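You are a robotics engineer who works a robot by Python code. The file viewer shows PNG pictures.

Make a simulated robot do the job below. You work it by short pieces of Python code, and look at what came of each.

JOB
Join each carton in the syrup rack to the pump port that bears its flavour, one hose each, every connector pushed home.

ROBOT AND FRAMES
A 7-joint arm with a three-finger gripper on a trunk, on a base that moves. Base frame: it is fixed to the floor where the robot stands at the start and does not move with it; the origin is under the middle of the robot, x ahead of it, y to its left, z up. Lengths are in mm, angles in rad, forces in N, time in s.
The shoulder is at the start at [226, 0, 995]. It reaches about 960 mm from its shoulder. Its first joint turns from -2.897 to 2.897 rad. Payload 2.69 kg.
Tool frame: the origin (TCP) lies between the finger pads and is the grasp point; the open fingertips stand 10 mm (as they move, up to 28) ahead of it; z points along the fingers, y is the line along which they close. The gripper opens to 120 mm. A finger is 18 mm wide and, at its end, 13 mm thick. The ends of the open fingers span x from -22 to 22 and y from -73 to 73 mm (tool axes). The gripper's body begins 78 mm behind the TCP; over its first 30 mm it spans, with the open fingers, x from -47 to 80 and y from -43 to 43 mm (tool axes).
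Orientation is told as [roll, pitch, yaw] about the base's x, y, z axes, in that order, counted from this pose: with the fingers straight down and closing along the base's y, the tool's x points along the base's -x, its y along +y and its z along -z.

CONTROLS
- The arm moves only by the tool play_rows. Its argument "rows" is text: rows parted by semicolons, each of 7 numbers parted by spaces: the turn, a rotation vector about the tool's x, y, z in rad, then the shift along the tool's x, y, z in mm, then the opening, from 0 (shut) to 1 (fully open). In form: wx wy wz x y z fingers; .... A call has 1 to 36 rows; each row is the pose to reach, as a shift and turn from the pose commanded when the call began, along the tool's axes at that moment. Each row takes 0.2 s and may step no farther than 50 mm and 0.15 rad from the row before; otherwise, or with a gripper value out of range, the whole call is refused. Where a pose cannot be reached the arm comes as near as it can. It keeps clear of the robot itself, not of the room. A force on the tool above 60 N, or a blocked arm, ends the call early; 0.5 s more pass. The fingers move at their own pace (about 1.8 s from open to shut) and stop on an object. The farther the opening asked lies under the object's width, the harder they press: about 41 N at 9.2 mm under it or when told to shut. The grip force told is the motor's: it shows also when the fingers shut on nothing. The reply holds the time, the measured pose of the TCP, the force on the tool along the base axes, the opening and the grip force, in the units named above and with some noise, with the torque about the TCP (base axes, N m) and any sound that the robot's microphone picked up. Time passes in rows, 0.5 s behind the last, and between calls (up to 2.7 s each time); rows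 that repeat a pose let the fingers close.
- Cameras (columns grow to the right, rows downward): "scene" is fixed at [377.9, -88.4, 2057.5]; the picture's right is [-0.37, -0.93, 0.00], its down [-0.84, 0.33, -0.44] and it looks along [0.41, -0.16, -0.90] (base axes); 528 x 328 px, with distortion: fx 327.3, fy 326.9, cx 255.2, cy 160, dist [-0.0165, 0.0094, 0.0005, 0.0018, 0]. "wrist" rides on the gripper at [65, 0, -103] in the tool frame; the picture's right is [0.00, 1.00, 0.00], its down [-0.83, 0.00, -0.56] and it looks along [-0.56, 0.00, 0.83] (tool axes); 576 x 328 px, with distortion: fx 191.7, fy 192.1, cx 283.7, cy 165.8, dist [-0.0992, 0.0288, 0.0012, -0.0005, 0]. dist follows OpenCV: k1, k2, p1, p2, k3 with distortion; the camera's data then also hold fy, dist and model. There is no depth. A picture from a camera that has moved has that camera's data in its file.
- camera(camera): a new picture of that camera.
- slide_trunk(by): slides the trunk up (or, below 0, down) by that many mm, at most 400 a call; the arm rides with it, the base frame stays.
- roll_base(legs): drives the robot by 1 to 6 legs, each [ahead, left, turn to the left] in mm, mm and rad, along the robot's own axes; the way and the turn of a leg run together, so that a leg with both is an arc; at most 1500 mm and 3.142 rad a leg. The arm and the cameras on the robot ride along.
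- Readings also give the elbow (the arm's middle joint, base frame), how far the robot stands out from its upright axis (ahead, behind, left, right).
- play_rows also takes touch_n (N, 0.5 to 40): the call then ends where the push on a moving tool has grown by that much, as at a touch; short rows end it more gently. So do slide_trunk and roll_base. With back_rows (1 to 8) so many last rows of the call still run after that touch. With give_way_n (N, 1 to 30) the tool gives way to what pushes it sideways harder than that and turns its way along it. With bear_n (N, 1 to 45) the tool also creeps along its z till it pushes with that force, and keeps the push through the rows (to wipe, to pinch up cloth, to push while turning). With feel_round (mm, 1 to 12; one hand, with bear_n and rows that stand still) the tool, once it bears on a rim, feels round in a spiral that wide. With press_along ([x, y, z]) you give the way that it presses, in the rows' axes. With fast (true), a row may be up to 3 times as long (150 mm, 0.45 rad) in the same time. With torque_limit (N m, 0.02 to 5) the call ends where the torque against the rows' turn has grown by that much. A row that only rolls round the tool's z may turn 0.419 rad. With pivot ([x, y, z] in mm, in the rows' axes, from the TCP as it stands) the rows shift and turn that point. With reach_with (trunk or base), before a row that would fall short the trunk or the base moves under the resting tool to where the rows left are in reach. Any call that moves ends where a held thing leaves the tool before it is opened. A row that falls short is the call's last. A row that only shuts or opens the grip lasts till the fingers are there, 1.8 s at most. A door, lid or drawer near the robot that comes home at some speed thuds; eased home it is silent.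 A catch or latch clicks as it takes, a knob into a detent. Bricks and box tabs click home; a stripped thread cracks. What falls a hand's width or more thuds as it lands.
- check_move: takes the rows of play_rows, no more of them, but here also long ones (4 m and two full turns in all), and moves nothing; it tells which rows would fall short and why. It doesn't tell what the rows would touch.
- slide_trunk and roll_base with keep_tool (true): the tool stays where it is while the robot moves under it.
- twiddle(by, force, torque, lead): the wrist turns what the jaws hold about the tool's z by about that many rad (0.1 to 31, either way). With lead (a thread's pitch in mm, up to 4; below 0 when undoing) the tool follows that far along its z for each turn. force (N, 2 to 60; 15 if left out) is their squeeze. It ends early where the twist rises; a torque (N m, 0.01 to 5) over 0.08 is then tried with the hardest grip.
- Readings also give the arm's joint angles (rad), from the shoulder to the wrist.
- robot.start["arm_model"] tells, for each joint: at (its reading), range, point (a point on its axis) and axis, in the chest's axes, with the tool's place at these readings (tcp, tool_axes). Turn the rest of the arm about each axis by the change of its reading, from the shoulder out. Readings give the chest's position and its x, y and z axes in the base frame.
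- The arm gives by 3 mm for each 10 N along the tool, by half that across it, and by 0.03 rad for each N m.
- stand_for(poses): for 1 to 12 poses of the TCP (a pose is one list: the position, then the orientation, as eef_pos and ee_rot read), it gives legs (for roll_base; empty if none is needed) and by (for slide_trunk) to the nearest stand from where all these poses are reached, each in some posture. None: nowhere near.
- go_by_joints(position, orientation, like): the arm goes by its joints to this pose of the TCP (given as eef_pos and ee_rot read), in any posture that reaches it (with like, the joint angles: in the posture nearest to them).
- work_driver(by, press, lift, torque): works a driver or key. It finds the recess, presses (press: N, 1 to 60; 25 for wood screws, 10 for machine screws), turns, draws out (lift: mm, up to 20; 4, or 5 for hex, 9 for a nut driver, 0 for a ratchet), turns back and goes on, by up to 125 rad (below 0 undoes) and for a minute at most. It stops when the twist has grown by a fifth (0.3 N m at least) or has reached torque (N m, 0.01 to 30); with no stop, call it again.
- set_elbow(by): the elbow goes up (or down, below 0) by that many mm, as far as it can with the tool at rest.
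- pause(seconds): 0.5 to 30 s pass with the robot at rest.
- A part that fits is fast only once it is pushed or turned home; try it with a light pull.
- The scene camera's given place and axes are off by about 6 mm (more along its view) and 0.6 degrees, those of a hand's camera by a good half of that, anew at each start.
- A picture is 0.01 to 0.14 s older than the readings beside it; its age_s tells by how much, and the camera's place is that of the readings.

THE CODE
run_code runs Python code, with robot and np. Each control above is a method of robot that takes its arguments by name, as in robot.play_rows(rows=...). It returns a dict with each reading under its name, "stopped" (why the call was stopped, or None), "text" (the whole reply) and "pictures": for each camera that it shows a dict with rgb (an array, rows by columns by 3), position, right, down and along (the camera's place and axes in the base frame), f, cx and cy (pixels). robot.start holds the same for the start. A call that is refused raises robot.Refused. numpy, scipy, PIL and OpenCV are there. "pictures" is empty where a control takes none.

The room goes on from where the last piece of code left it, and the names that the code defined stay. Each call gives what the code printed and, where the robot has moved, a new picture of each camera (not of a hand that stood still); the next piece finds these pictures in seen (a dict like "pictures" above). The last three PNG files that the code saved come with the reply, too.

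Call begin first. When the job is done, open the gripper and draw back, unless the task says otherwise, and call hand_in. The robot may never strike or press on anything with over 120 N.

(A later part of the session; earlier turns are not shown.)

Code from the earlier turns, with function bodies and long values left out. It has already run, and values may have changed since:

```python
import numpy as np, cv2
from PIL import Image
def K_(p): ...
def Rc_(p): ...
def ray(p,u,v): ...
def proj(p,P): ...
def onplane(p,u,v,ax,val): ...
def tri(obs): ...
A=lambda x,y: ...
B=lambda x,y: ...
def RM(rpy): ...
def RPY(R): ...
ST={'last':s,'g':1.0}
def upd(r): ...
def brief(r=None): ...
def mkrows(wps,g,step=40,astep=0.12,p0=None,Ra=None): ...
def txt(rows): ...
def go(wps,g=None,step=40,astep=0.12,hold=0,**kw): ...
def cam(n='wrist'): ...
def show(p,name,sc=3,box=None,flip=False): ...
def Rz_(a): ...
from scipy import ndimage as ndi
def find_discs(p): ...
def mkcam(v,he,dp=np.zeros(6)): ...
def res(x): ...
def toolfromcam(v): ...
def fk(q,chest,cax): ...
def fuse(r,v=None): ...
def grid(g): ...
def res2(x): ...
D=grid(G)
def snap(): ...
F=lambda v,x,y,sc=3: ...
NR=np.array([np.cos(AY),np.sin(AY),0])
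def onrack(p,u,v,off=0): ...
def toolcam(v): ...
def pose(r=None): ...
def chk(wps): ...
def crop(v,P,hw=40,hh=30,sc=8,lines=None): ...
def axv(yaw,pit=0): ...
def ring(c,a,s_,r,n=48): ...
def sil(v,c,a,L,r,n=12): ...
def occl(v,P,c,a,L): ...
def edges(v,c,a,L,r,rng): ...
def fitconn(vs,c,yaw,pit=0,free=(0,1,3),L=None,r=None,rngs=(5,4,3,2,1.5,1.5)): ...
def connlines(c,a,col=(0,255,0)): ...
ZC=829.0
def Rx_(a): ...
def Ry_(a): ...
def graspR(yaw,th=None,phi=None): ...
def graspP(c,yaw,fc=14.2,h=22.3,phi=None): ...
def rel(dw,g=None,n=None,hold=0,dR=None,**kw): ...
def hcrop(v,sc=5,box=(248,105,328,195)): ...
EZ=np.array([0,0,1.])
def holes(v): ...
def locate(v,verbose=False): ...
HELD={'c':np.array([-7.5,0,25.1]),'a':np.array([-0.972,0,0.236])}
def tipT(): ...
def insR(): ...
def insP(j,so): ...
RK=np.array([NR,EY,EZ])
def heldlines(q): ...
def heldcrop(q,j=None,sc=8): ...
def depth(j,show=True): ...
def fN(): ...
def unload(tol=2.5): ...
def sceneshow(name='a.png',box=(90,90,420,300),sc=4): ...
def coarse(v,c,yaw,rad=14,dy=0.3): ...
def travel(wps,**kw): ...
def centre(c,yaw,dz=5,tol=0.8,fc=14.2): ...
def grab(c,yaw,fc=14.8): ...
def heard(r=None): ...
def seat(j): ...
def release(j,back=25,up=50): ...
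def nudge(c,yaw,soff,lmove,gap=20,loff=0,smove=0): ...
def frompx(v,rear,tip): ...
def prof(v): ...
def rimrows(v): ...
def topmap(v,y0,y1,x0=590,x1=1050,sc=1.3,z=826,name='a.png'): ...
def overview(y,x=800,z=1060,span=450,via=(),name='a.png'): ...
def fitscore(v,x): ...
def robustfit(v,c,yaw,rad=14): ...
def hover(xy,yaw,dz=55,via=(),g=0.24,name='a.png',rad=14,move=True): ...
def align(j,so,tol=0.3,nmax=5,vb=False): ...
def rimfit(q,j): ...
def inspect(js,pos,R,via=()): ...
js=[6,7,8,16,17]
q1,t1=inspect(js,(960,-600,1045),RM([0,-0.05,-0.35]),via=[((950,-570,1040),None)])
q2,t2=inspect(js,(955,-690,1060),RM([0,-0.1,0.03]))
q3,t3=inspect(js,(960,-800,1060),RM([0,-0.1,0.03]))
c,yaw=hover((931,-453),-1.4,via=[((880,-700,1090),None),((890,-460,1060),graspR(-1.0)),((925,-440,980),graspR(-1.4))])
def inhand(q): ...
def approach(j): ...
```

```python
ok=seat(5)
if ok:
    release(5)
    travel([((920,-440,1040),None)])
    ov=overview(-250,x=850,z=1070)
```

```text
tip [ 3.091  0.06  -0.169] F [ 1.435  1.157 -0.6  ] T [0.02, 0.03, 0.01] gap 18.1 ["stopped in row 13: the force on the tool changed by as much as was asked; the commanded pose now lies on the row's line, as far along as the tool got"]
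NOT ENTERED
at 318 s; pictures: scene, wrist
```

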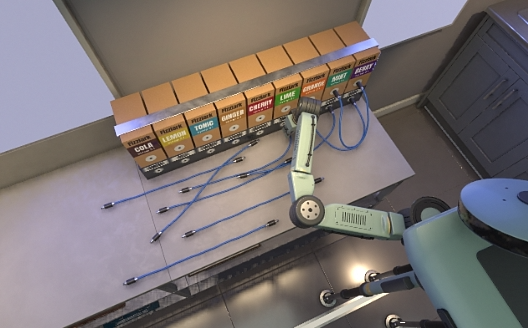

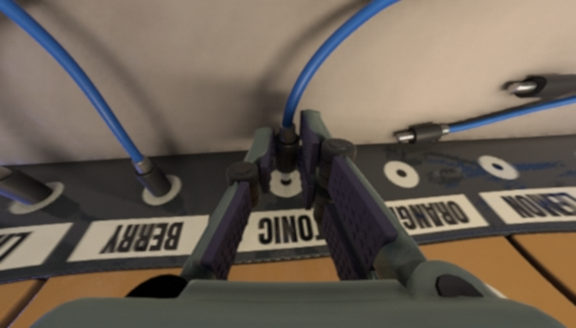

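```python
def seat(j):
    r=rel(NR*17,n=17,touch_n=5);q,e=depth(j)
    if 1.8<e[0]<5:
        r=rel(NR*8,n=8,touch_n=15);q,e=depth(j)
    if e[0]<4.5:
        rel(-NR*(e[0]+7-min(0,fN())*0.4),n=3);print('NOT ENTERED');return False
    snapd=False
    r=rel(NR*(19-e[0]+min(0,fN())*0.4),n=10,hold=1);snapd|=bool(heard());q,e=depth(j)
    for i in range(7):
        if fN()<-18 and e[0]>14 and snapd or fN()<-27: break
        r=rel(NR*2.5,n=3,hold=1);snapd|=bool(heard());q,e=depth(j)
    for i in range(4):
        f=fN()
        if f>-5: break
        rel(NR*(f+2)*0.25,n=3,hold=2)
    q,e=depth(j);print('snap',snapd)
    return snapd
def depth(j,show=True):
    v=snap();q,H=locate(v);p,R=q['tool'];e=RK@(p+R@tipT()-D[j]);r=ST['last']
    if show: print(' tip',e.round(1),'F',(RK@np.array(r['force'])).round(1),'T',r['torque'],'touch' if r['stopped'] else '',*heard())
    return q,e
q,e=align(5,7,tol=0.45,nmax=7)
ok=seat(5)
if ok:
    release(5)
    travel([((920,-440,1040),None)])
    ov=overview(-250,x=850,z=1070)
```

```text
align 6 [ 0.582  0.103 -0.542] rot [2.32  3.818 1.854] [3, 4]
 tip [ 8.1  0.5 -0.7] F [ 2.   1.  -0.3] T [0.03, -0.03, 0.05] touch
 tip [11.9  0.4 -0.6] F [-12.8  -0.7   0.7] T [-0.04, 0.3, -0.01] 
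 tip [15.5  0.2 -0.6] F [-10.    0.8   0.1] T [0.03, 0.23, 0.01]  heard: snap
 tip [15.5  0.  -0.3] F [-18.2  -1.8  -0.5] T [0.0, 0.29, 0.02] 
 tip [15.7  0.1 -0.4] F [-3.6  1.2  0.3] T [0.03, 0.09, 0.09] 
snap True
t 334.1 pos [977.1, -480.1, 937.1] rot [0.088, -0.246, 0.008] F [0.0, -0.3, -0.5] gap 30.6 0.1 stop None {}
at 337 s; pictures: scene, wrist, b.png, a.png
```

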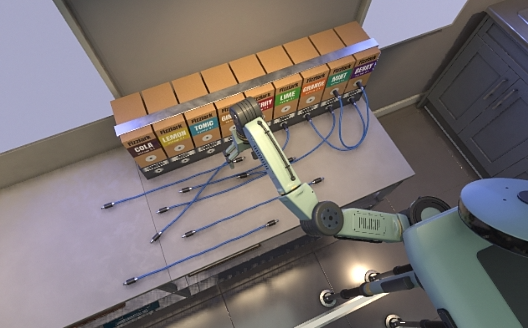

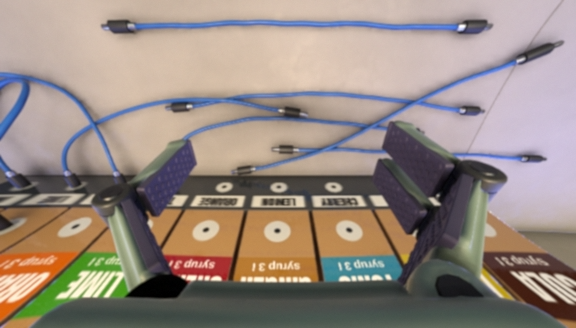

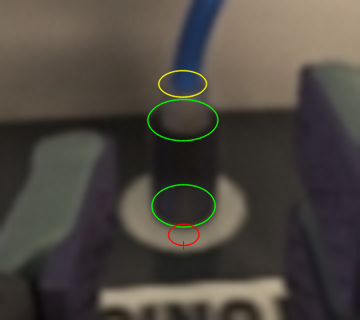

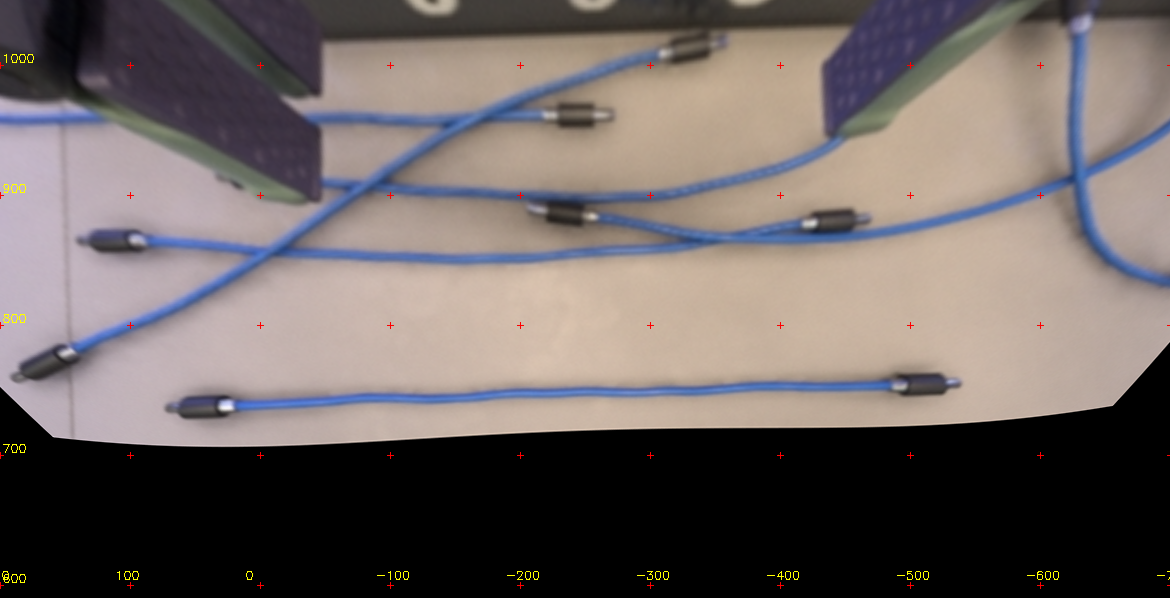

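```python
def hosegrab(xy,yaw,via=(),gap=22,close=5):
    R=graspR(yaw,th=0,phi=0);ST['g']=gap/120;P=np.array([xy[0],xy[1],848.])
    travel(list(via)+[(P+[0,0,55],R)],hold=1);v=snap()
    a=axv(yaw);l=np.cross(EZ,a);ts=np.arange(-14,14.1,0.5);offs=[]
    for s_ in(-20,0,20):
        uv=proj(v,np.array([[*xy,824.5]])+a*s_+ts[:,None]*l);im=v['rgb'].astype(float);b=ndi.map_coordinates(im[...,2]-im[...,0],[uv[:,1],uv[:,0]],order=1)
        w=np.clip(b-0.5*b.max(),0,None);offs.append((w*ts).sum()/w.sum())
    print(' hose offsets',np.round(offs,1));P=P+l*offs[1];yaw+=np.clip((offs[2]-offs[0])/40,-.2,.2);R=graspR(yaw,th=0,phi=0)
    go([(P+[0,0,14],R)],hold=1);rel((P-pose()[0])*[1,1,0],hold=1)
    r=rel([0,0,-19],n=19,touch_n=4);print(' z',pose()[0][2]);assert pose()[0][2]<850.5
    rel([0,0,0.7]);r=rel([0,0,0],g=close/120,hold=2);brief();return P,yaw
P,yw=hosegrab((875,-525),1.77,via=[((870,-480,1020),graspR(1.0,0,0))])
show(snap(),'a.png',2,(188,60,388,220))
```

```text
hose offsets [-5.  -4.2 -3.9]
 z 848.5486908656856
t 347.8 pos [878.6, -524.7, 848.1] rot [0.0, 0.0, 1.793] F [-0.7, -0.4, 0.1] gap 6.3 7.2 stop None {}
at 348 s; pictures: scene, wrist, a.png
```

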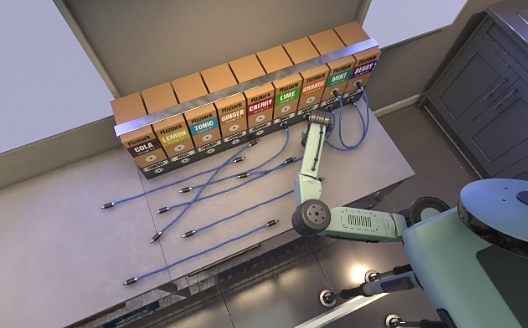

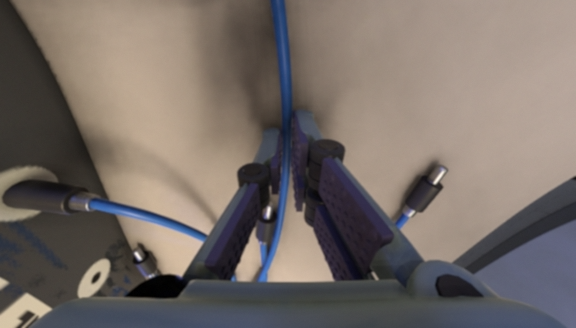

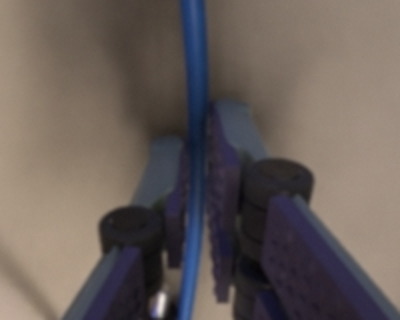

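```python
r=go([((872,-540,880),graspR(1.79,0.1,0)),((858,-553,925),graspR(1.82,0.2,0))],step=10,astep=0.04,hold=1,touch_n=5);brief()
S=cam('scene');show(S,'a.png',4,(200,100,400,240))
```

```text
t 351.6 pos [859.0, -553.5, 924.5] rot [0.002, -0.198, 1.827] F [0.0, -0.2, 0.4] gap 6.3 7.2 stop None {}
at 352 s; pictures: scene, wrist, a.png
```

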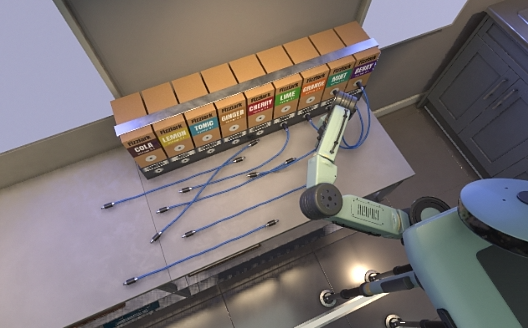

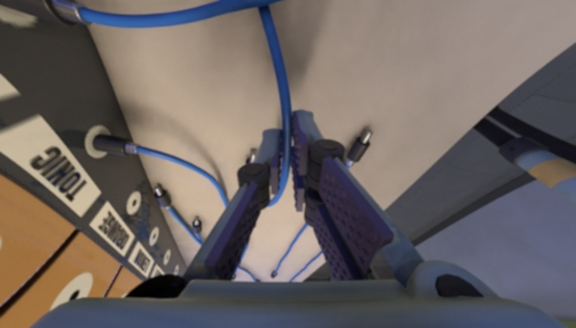

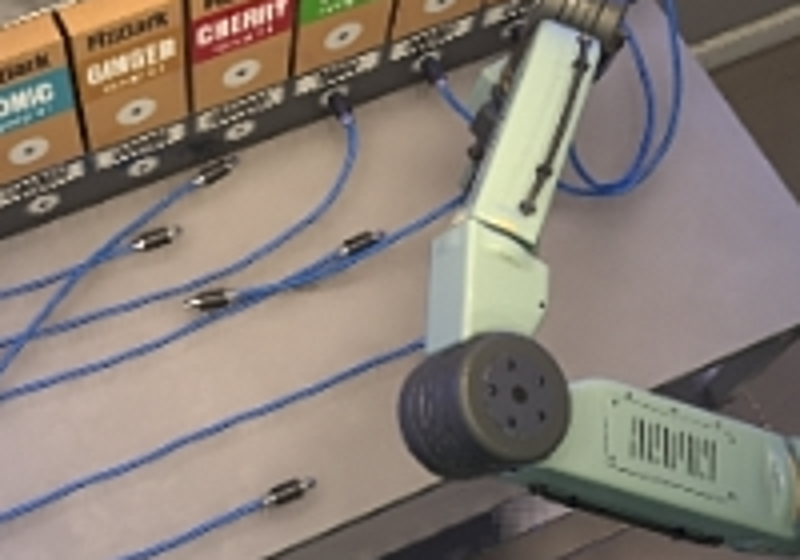

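```python
r=go([((860,-575,975),graspR(1.85,0.5,0)),((855,-578,975),graspR(2.1,0.5,0))],step=10,astep=0.04,hold=3,touch_n=5);brief();print(r['joint angles'])
S=cam('scene');show(S,'a.png',4,(200,100,400,240))
```

```text
t 356.3 pos [853.2, -577.0, 975.8] rot [-0.005, -0.499, 2.099] F [0.9, -0.6, -1.0] gap 6.3 7.5 stop None {}
[-0.963, 2.147, 1.588, 1.808, -2.005, -1.913, -2.89]
at 356 s; pictures: scene, wrist, a.png
```

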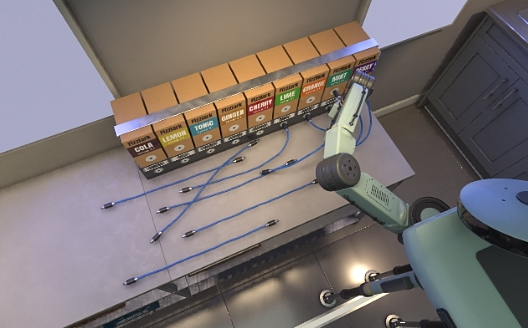

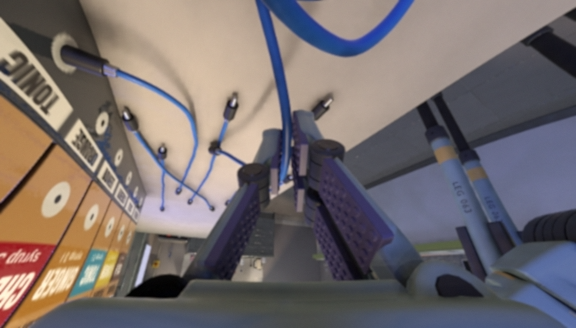

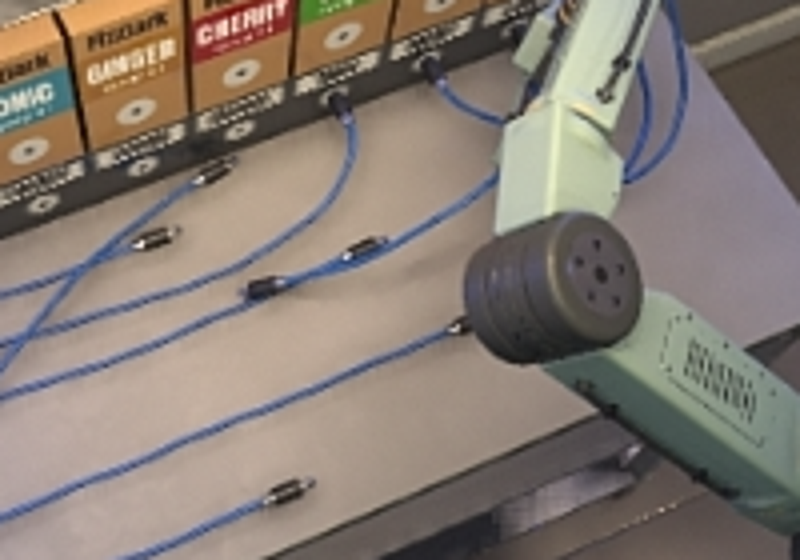

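```python
r=go([((862,-612,1008),graspR(2.1,0.5,0))],step=8,astep=0.04,hold=4,touch_n=5);brief();print(r['joint angles'])
S=cam('scene');show(S,'a.png',4,(200,100,400,240))
```

```text
t 359.2 pos [862.6, -613.0, 1006.6] rot [-0.005, -0.5, 2.099] F [0.1, 0.3, -1.4] gap 6.3 7.0 stop None {}
[-0.869, 2.175, 1.571, 1.724, -2.056, -1.972, -2.916]
at 359 s; pictures: scene, wrist, a.png
```

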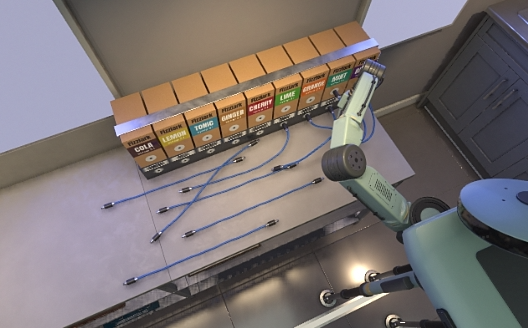

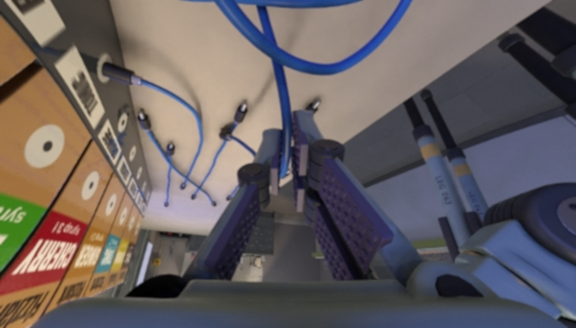

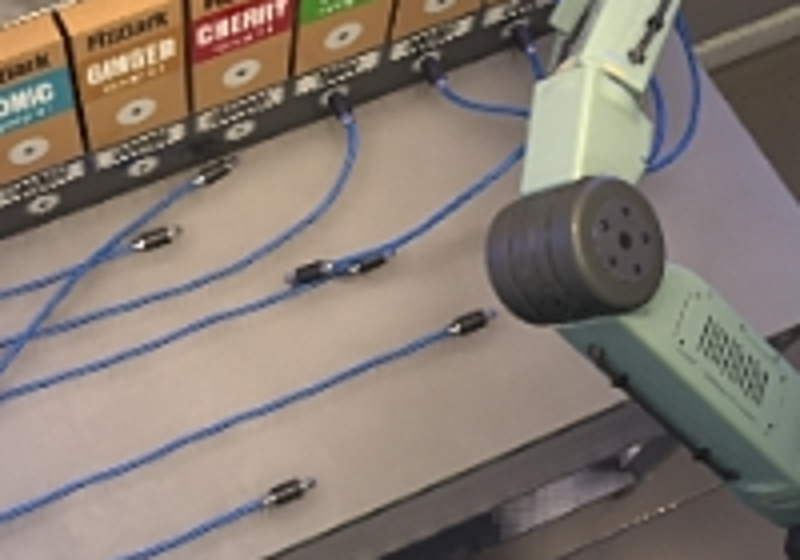

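```python
r=go([((868,-595,975),graspR(1.8,0.35,0)),((868,-572,920),graspR(1.65,0.15,0)),((866,-555,865),graspR(1.65,0,0))],step=10,astep=0.04,hold=2,touch_n=5);brief()
S=cam('scene');show(S,'a.png',4,(200,100,400,240))
```

```text
t 366.2 pos [866.2, -554.3, 865.7] rot [0.01, -0.002, 1.65] F [-0.3, -0.1, -0.5] gap 6.3 7.3 stop None {}
at 366 s; pictures: scene, wrist, a.png
```

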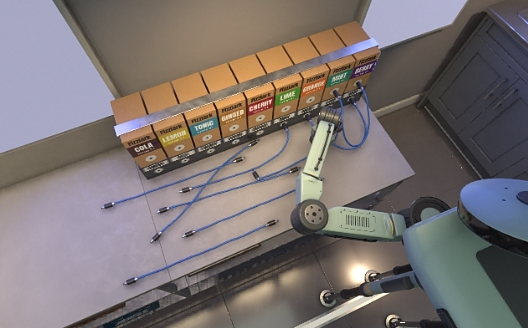

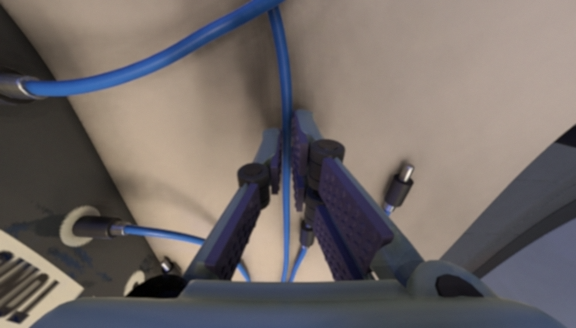

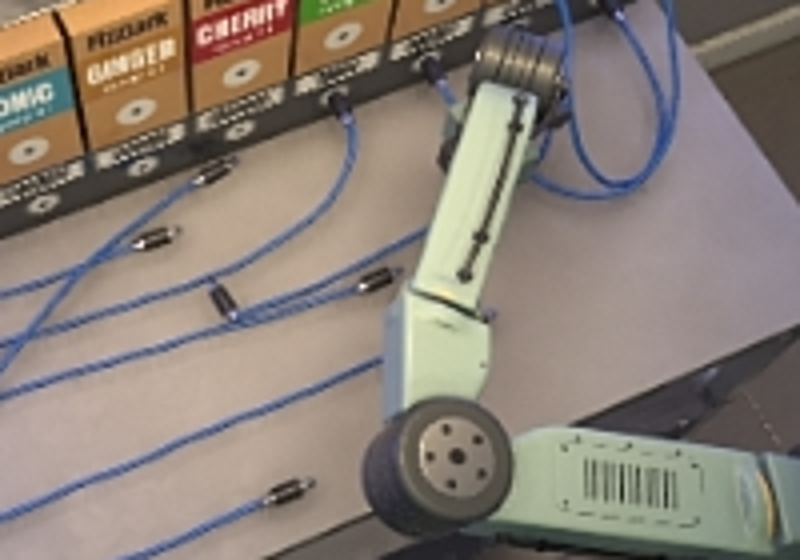

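```python
r=go([((866,-555,851),None)],step=5,touch_n=4);r=rel([0,0,0],g=0.17,hold=1);r=rel([0,0,60],n=3)
ST['g']=1.0
travel([((850,-450,1000),graspR(1.0,0,0)),((870,-310,960),RM([0,0.15,0.03]))],hold=3);ov=snap();topmap(ov,-130,-520,x0=740,x1=1030,sc=2.6);
```

```text
at 373 s; pictures: scene, wrist, a.png
```

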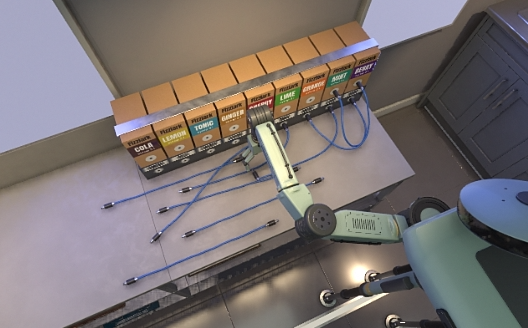

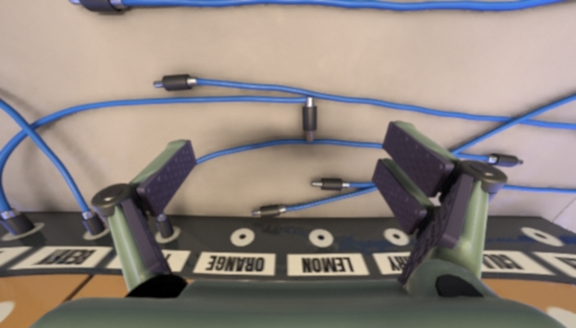

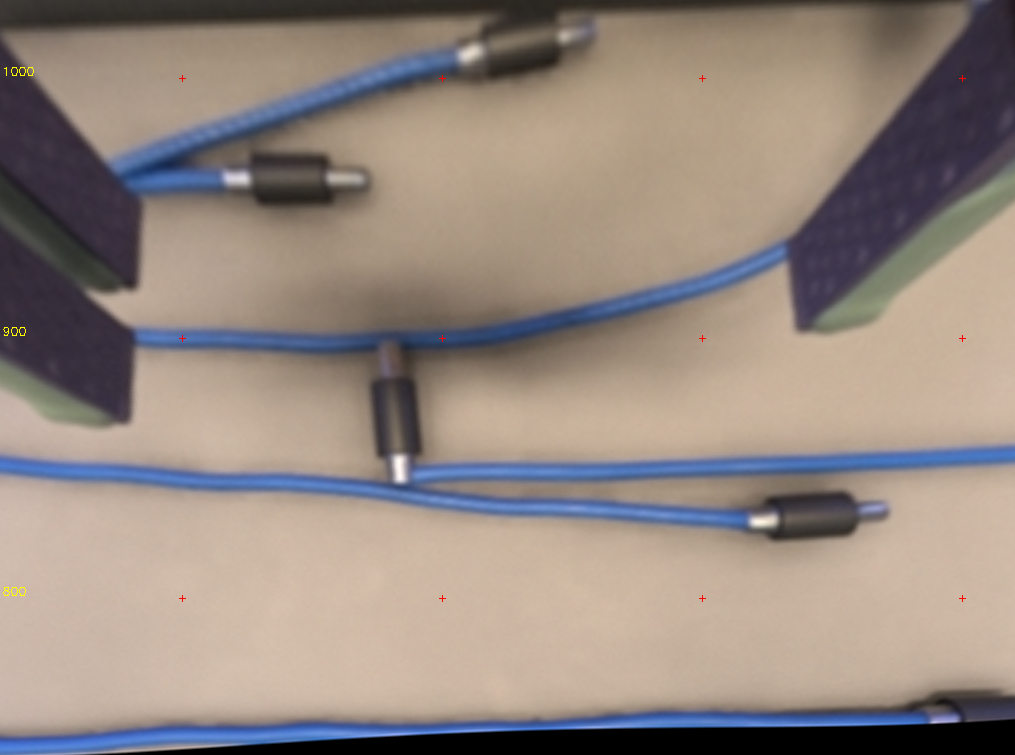

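```python
def grab(c,yaw,fc=16.2,slide=0,side=0):
    a=axv(yaw);l=np.cross(EZ,a);off=a*slide+l*side
    r=go([(graspP(c,yaw,fc)+off+[0,0,22],graspR(yaw))],hold=0)
    r=go([(graspP(c,yaw,fc)+off+[0,0,12],graspR(yaw))],hold=1,step=5,touch_n=5)
    assert not r['stopped'],r['stopped']
    if slide or side:
        rel((graspP(c,yaw,fc)+off-pose()[0])*[1,1,0],hold=1)
        r=rel([0,0,-17],n=17,touch_n=4);h=pose()[0][2]-ZC;print(' h',round(h,1));assert abs(h-22.6)<2
        rel([0,0,1.5]);rel(-off*1.25,n=5,touch_n=8,hold=1)
        v,c,yaw=centre(c,yaw,dz=2,fc=fc)
        r=rel([0,0,-7],n=7,touch_n=4)
    else:
        v,c,yaw=centre(c,yaw,dz=11,fc=fc)
        r=rel([0,0,-16],n=16,touch_n=4)
    v0=snap();p,R=v0['tool'];h=p[2]-ZC
    x,e,n=fitconn([v0],[c[0],c[1],p[2]-22.4 if abs(h-22.4)<2 else ZC],yaw,rngs=(3,2,1.5));cT,aT=R.T@(x[:3]-p),R.T@axv(x[3])
    print(' h',round(h,1),'in tool',cT,aT,'f',round(cT@aT,1),round(e,2),n,bool(r['stopped']))
    assert abs(h-22.6)<2,'touched at wrong height'
    assert 13.5<cT@aT<18.5,'grip place off'
    r=rel([0,0,0],g=0,hold=2);v1=snap()
    aT[1]=0;HELD.update(c=np.array([cT[0],0.6,cT[2]]),a=aT/np.linalg.norm(aT),v0=v0,v1=v1)
    print(' gap',r['finger_gap'],r['grasp_force']);assert 16<r['finger_gap']<20
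    r=rel([0,0,30],n=3)
    return c,yaw
c,yaw=hover((870,-282),0.07,name='b.png')
grab(c,yaw,slide=14)
show(snap(),'a.png',2,(188,20,388,220))
```

```text
fit [ 868.172 -281.667  829.       0.094] score 54 0.07 42 q [-1.674, 1.74, 1.426, 1.738, -1.634, -1.454, -0.154] elbow [433.0, -308.3, 1089.3]
 h 23.3
 centre 3 [ 1.189 -0.11  -0.338] 0.006 0.24 38
 h 23.3 in tool [-9.341 -1.098 25.391] [-0.97   0.011  0.242] f 15.2 0.38 38 True
 gap 18.1 40.7
at 388 s; pictures: scene, wrist, b.png, a.png
```

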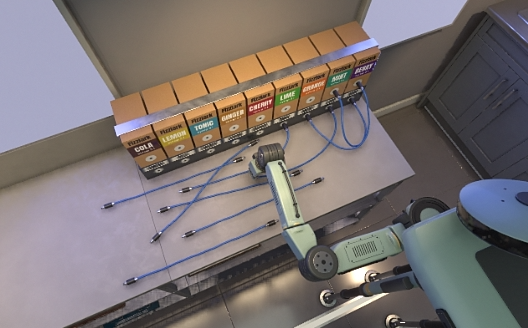

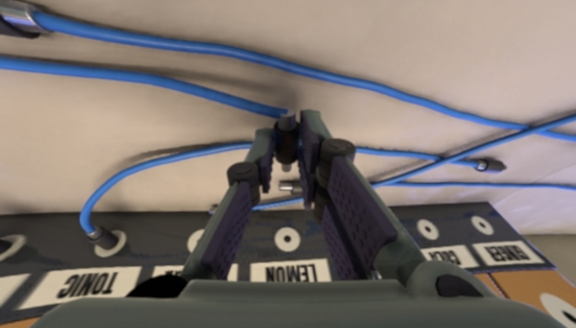

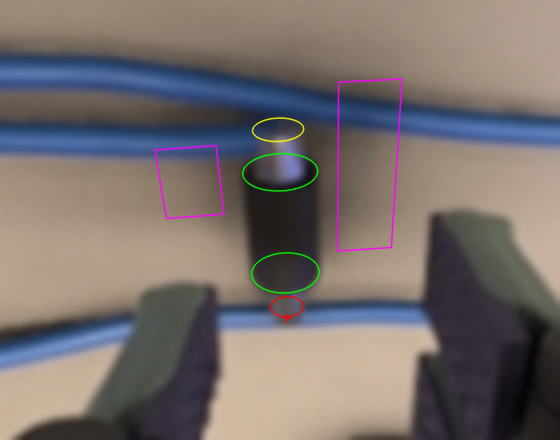

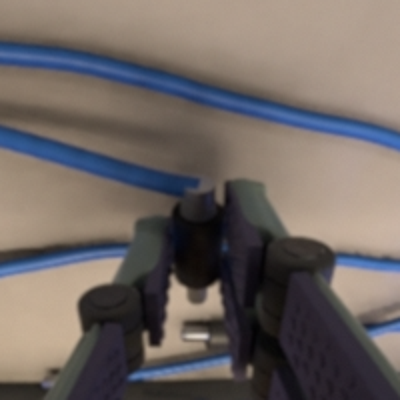

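```python
T=[]
travel([((850,-300,950),graspR(0.1))],step=20,hold=2);T.append(snap()['rgb'][20:200,188:388])
travel([((840,-310,960),graspR(1.6))],step=20,astep=0.08,hold=2);T.append(snap()['rgb'][20:200,188:388]);brief()
travel([((840,-330,960),graspR(0.8))],step=20,astep=0.08,hold=2);T.append(snap()['rgb'][20:200,188:388])
Image.fromarray(np.hstack(T)).resize((1200,360),Image.BICUBIC).save('a.png')
```

```text
t 393.2 pos [840.3, -311.4, 959.6] rot [0.083, -0.243, 1.575] F [-0.2, 0.7, -0.1] gap 18.1 40.9 stop None {}
at 396 s; pictures: scene, wrist, a.png
```

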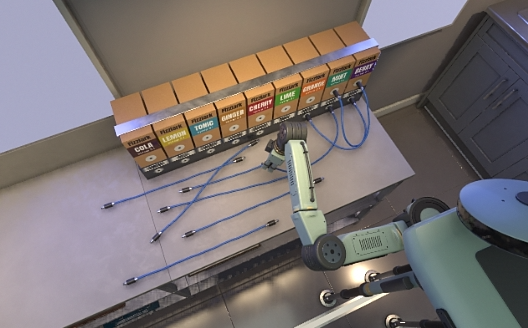

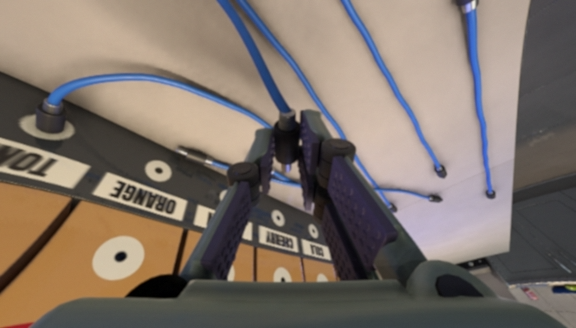

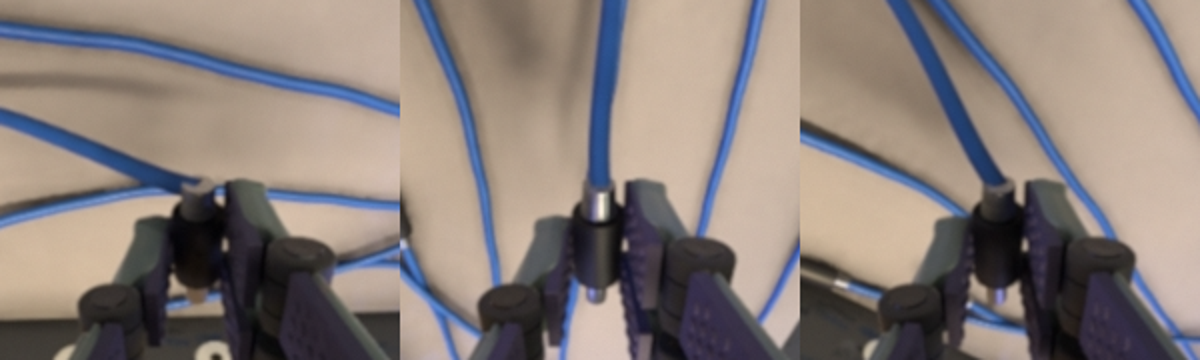

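```python
travel([((890,-420,1010),graspR(0.35)),(insP(14,22),insR())],step=25,astep=0.08,hold=1);brief()
e=approach(14)
```

```text
t 398.3 pos [964.5, -479.6, 997.5] rot [0.087, -0.244, 0.005] F [-0.3, 0.9, 0.0] gap 18.1 40.5 stop None {}
 align 2 [0.004 0.498 0.194] rot [1.618 1.538 3.832] [2, 3, 4, 12, 13, 14, 15]
 align 1 [0.825 0.603 0.391] rot [2.167 0.487 3.358] [2, 3, 4, 12, 13, 14, 15]
 inhand [0.65 0.71] -0.75 -4.02
 align 3 [ 0.954 -0.4    0.159] rot [1.735 1.318 4.444] [2, 3, 4, 12, 13, 14, 15]
at 402 s; pictures: scene, wrist, a.png
```

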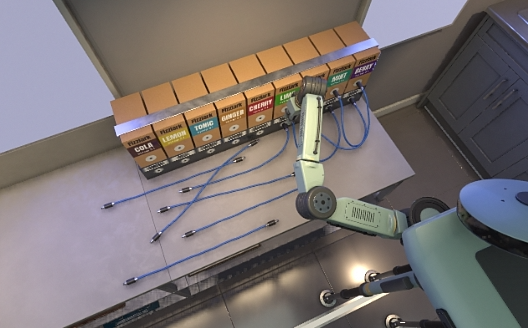

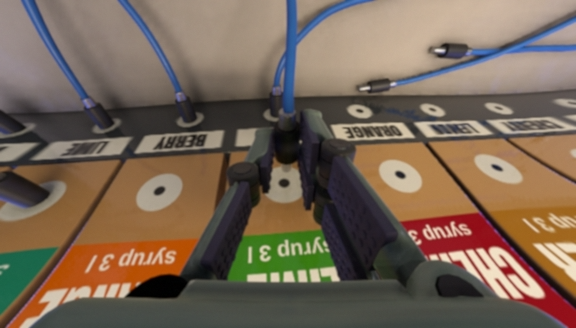

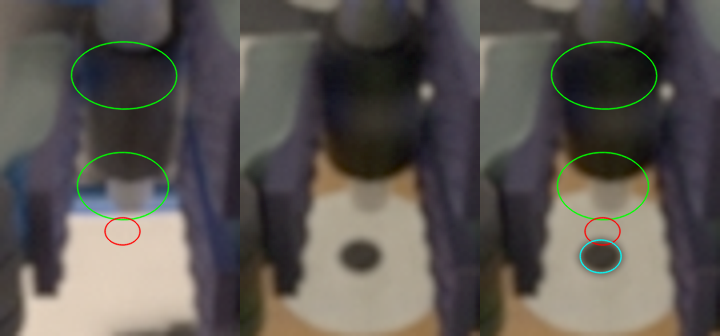

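```python
travel([((890,-420,1010),graspR(0.35)),((865,-320,950),graspR(1.4)),((864,-310,885),graspR(1.57))],step=25,astep=0.08,hold=1)
v=snap();topmap(v,-130,-420,x0=760,x1=980,sc=2.4);
```

```text
at 407 s; pictures: scene, wrist, a.png
```

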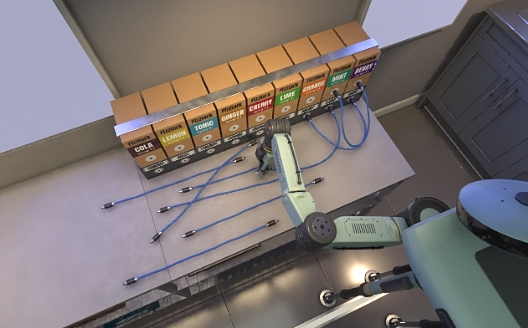

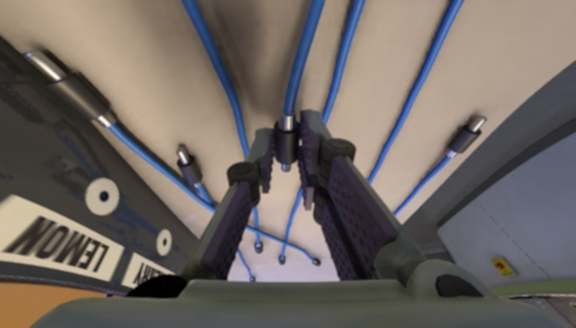

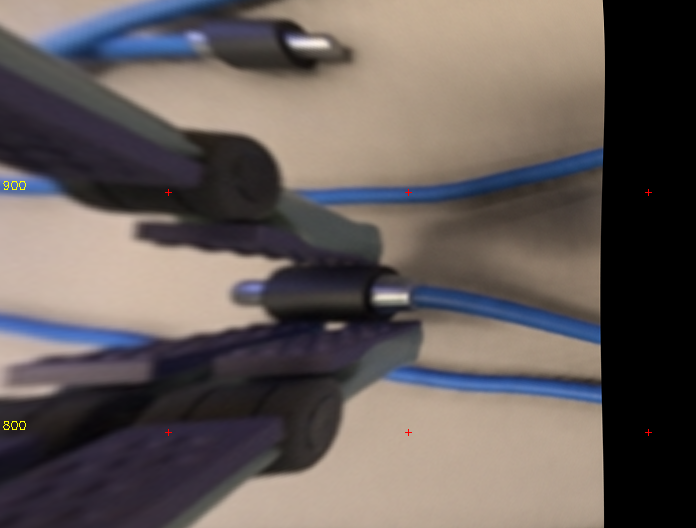

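```python
rel([0,0,-22],n=3);r=rel([0,0,-16],n=16,touch_n=4);brief()
r=rel([0,0,0],g=0.24,hold=2);r=rel([0,0,40],n=4,hold=1)
p,R=pose();c,yaw=hover((p[0]-2,p[1]+5),1.57,move=False)
```

```text
t 411.6 pos [864.5, -310.1, 851.9] rot [0.092, -0.251, 1.545] F [0.0, 0.1, 0.1] gap 18.1 41.1 stop stopped in row 16: the force on the tool changed by as much as was asked; the commanded pose now lies on the row's line, as far along as the tool got {}
fit [ 860.997 -303.566  829.       1.58 ] score 52 0.16 42 q [-1.419, 1.852, 1.58, 1.616, -1.627, -1.686, -1.752] elbow [525.6, -330.8, 1115.0]
at 414 s; pictures: scene, wrist, a.png
```

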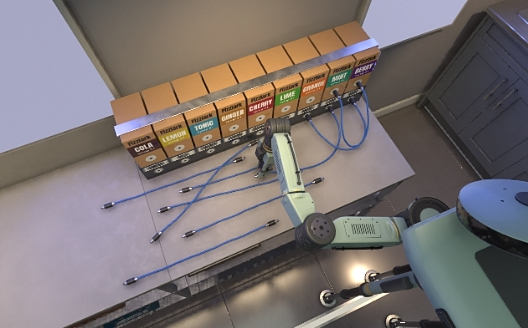

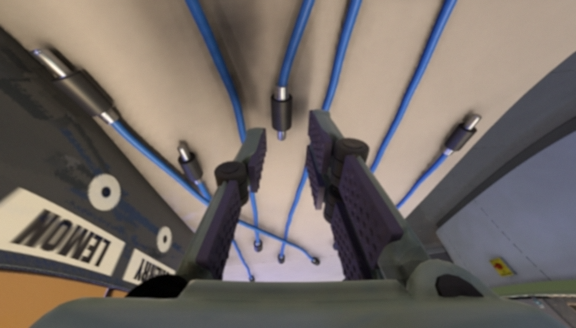

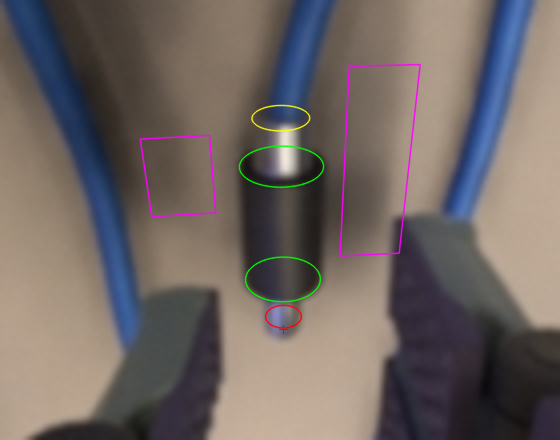

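```python
grab(c,yaw)
travel([((860,-330,960),graspR(1.2)),((890,-420,1010),graspR(0.35)),(insP(14,22),insR())],step=25,astep=0.08,hold=1);brief()
e=approach(14)
```

```text
centre 1 [-0.007  0.453 -1.075] 0.012 0.08 41
 h 22.9 in tool [-9.822 -0.638 25.618] [-0.97  -0.011  0.244] f 15.8 0.06 42 True
 gap 18.0 40.7
t 426.7 pos [963.2, -480.9, 1002.9] rot [0.087, -0.251, 0.012] F [-0.2, -0.1, -0.7] gap 18.0 40.9 stop None {}
 align 2 [-0.001  0.47   0.655] rot [ 2.621  3.581 -2.763] [2, 3, 4, 12, 13, 14, 15]
 align 1 [ 0.388 -0.22   0.773] rot [ 2.936  2.58  -2.686] [2, 3, 4, 12, 13, 15]
 inhand [0.55 0.28] 0.57 -0.1
 align 2 [ 0.159 -0.402  0.282] rot [ 2.776  2.933 -2.651] [2, 3, 4, 12, 13, 15]
at 430 s; pictures: scene, wrist, a.png
```

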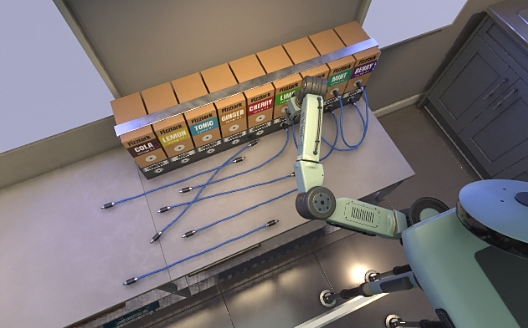

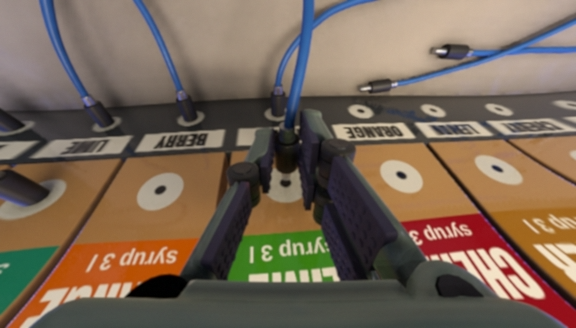

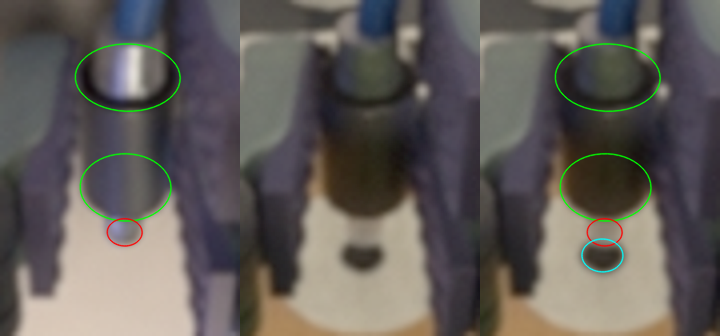

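```python
ok=seat(14)
if ok:
    release(14)
    travel([((900,-450,1090),None)])
    ov=overview(-400,x=790,z=1090)
```

```text
tip [ 6.4  0.1 -0.3] F [ 2.  -1.7 -0.2] T [0.01, -0.13, -0.05] touch
 tip [14.3  0.1 -0.3] F [-10.3   0.6   0. ] T [-0.01, 0.23, 0.0]  heard: snap
 tip [15.5  0.1 -0.3] F [-12.2  -1.3   0. ] T [-0.04, 0.26, -0.01] 
 tip [15.5  0.1 -0.5] F [-20.   -1.2  -1. ] T [-0.04, 0.37, 0.0] 
 tip [15.6  0.1 -0.4] F [-3.9 -1.5 -1.3] T [-0.02, 0.11, -0.03] 
snap True
t 442.1 pos [976.1, -480.8, 1048.1] rot [0.085, -0.245, 0.008] F [-0.7, -0.2, 0.0] gap 31.4 0.0 stop None {}
Traceback (most recent call last):
  File "code60", line 6, in <module>
    ov=overview(-400,x=790,z=1090)
  File "code32", line 17, in overview
    travel(list(via)+[((x,y,z),RM([0,0.05,0.03]))],hold=3);v=snap();topmap(v,y+span,y-span,name=name);return v
    ~~~~~~^^^^^^^^^^^^^^^^^^^^^^^^^^^^^^^^^^^^^^^^^^^^^^^^
  File "code26", line 15, in travel
    if 'every row' not in t: raise RuntimeError(t)
                             ^^^^^^^^^^^^^^^^^^^^^
RuntimeError: would fall short: row 1 (row 1: the arm would meet the robot's body; short by 10.0 mm and 0.017 rad; another posture of the arm reaches the last pose; with reach_with the robot looks for a place from which the rows are in reach)
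at 443 s; pictures: scene, wrist, b.png
```

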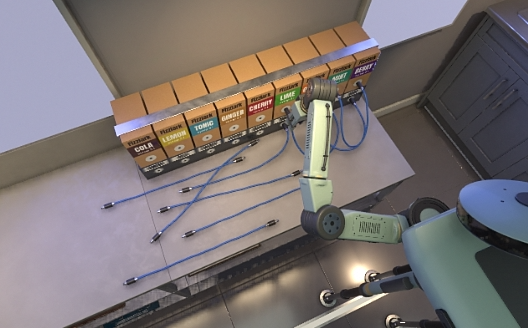

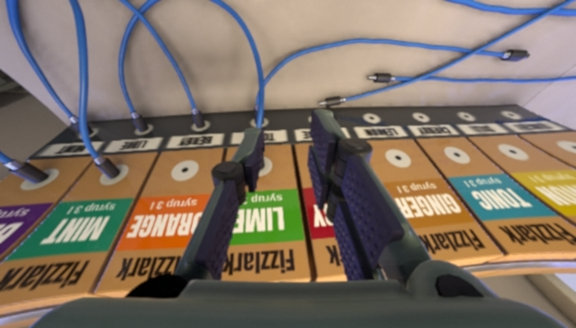

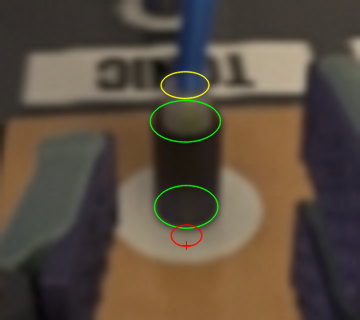

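```python
ST['g']=0.24
travel([((830,-450,1070),RM([0,-0.2,0.5]))])
r=upd(robot.roll_base(legs=[[-10,560,0]]));brief();print(r['robot x, y, heading'])
c,yaw=hover((776,165),2.02,via=[((790,140,1000),graspR(1.4))])
```

```text
t 449.3 pos [817.2, 106.7, 1069.7] rot [0.0, -0.203, 0.511] F [0.1, 0.2, 0.9] gap 28.9 0.0 stop None {}
[202.7, -115.3, -0.001]
fit [769.35  155.522 829.      2.027] score 54 0.11 42 q [-1.491, 1.908, 1.503, 1.909, -1.819, -1.765, -2.421] elbow [486.8, 225.2, 1137.6]
at 453 s; pictures: scene, wrist, a.png
```

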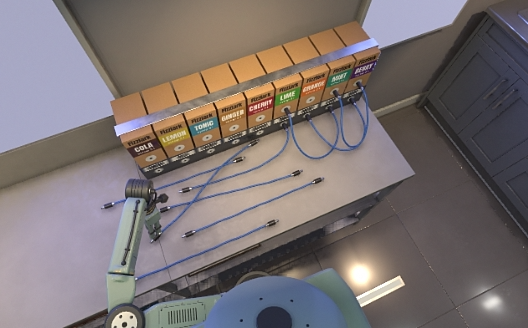

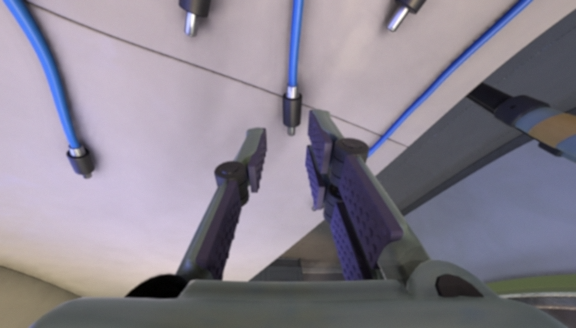

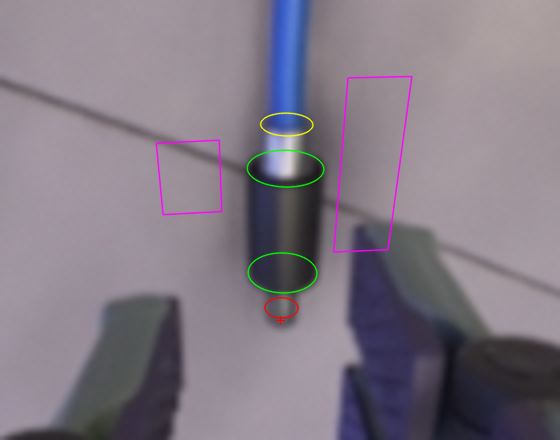

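```python
grab(c,yaw)
travel([((765,170,1070),graspR(1.8))],step=25)
r=upd(robot.roll_base(legs=[[0,230,0]],touch_n=6));brief();print(r['robot x, y, heading'])
S=cam('scene');show(S,'a.png',3.5,(30,110,330,300))
```

```text
centre 2 [ 0.388 -0.545  0.046] 0.008 0.1 41
 h 22.9 in tool [-10.769  -0.133  25.736] [-0.972  0.     0.236] f 16.5 0.08 42 True
 gap 18.1 40.6
Traceback (most recent call last):
  File "code62", line 3, in <module>
    travel([((765,170,1070),graspR(1.8))],step=25)
    ~~~~~~^^^^^^^^^^^^^^^^^^^^^^^^^^^^^^^^^^^^^^^^
  File "code26", line 15, in travel
    if 'every row' not in t: raise RuntimeError(t)
                             ^^^^^^^^^^^^^^^^^^^^^
RuntimeError: would fall short: row 2 (row 2: the arm would meet the robot's body; short by 34.0 mm and 0.035 rad; another posture of the arm reaches the last pose; with reach_with the robot looks for a place from which the rows are in reach)
at 461 s; pictures: scene, wrist
```

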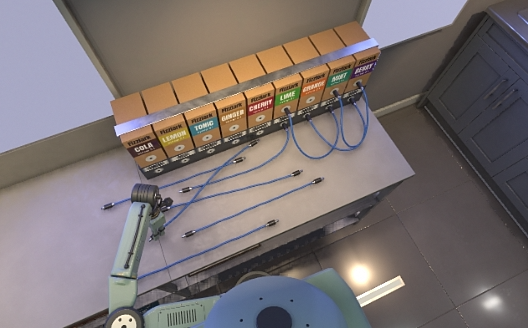

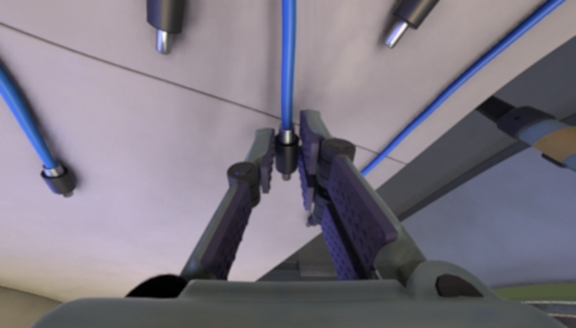

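```python
for z,th in((1060,0.6),(1030,0.45),(1010,0.25)):
    wp=[((765,200,z),graspR(1.7,th))];t=chk(wp);print(z,t[:60])
    if 'every' in t: break
travel(wp,step=25)
r=upd(robot.roll_base(legs=[[0,200,0]],touch_n=6));brief();print(r['robot x, y, heading'])
S=cam('scene');show(S,'a.png',3.5,(30,110,330,300))
```

```text
1060 would fall short: row 2 (row 2: the arm would meet the robot
1030 would fall short: row 2 (row 2: the arm would meet the robot
1010 every row is in reach
t 467.2 pos [768.1, 402.2, 1011.0] rot [0.092, -0.25, 1.677] F [-1.5, -0.1, -0.8] gap 18.1 40.8 stop None {}
[200.2, 88.0, -0.001]
at 467 s; pictures: scene, wrist, a.png
```

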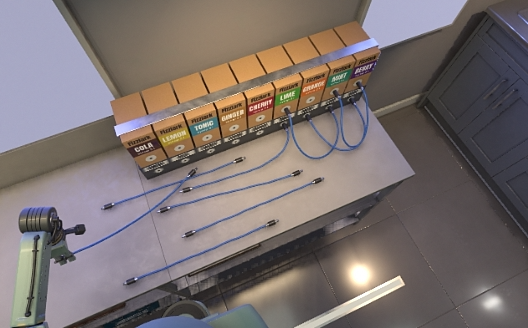

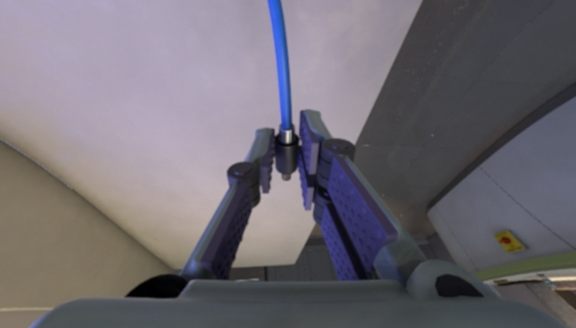

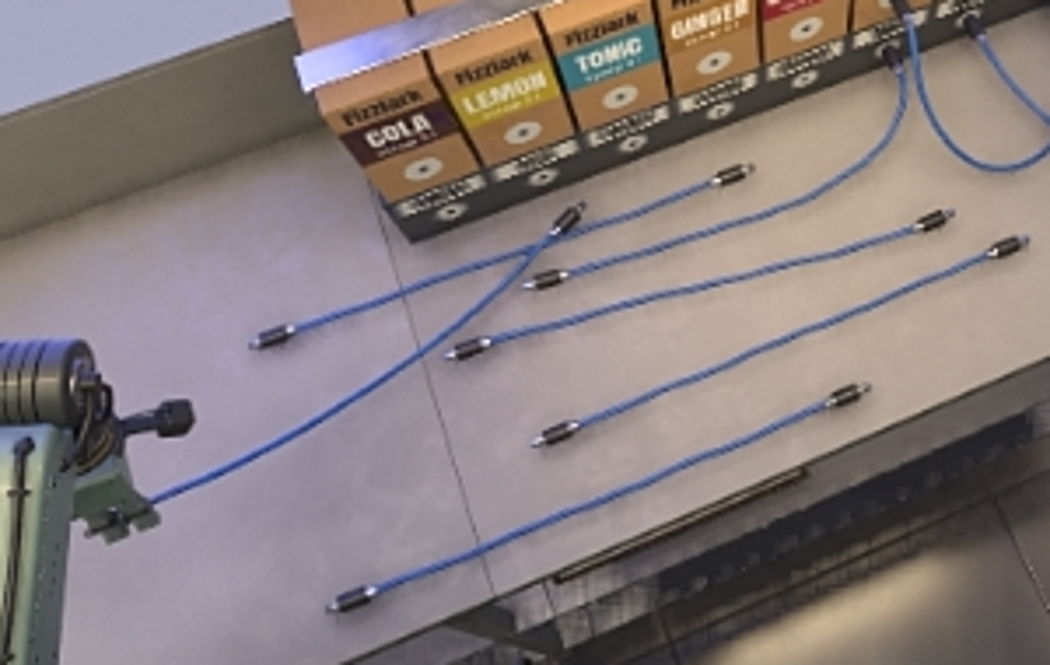

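```python
travel([((715,450,1000),graspR(1.8))],step=15)
r=upd(robot.roll_base(legs=[[0,240,0]],touch_n=6));brief();print(r['robot x, y, heading'])
v=snap();topmap(v,1100,500,x0=560,x1=1000,sc=1,name='b.png')
S=cam('scene');show(S,'a.png',3,(0,110,330,300))
```

```text
t 473.9 pos [712.8, 692.9, 1000.5] rot [0.091, -0.239, 1.779] F [0.1, -0.2, 0.0] gap 18.1 41.4 stop None {}
[199.4, 328.1, 0.005]
at 474 s; pictures: scene, wrist, b.png, a.png
```

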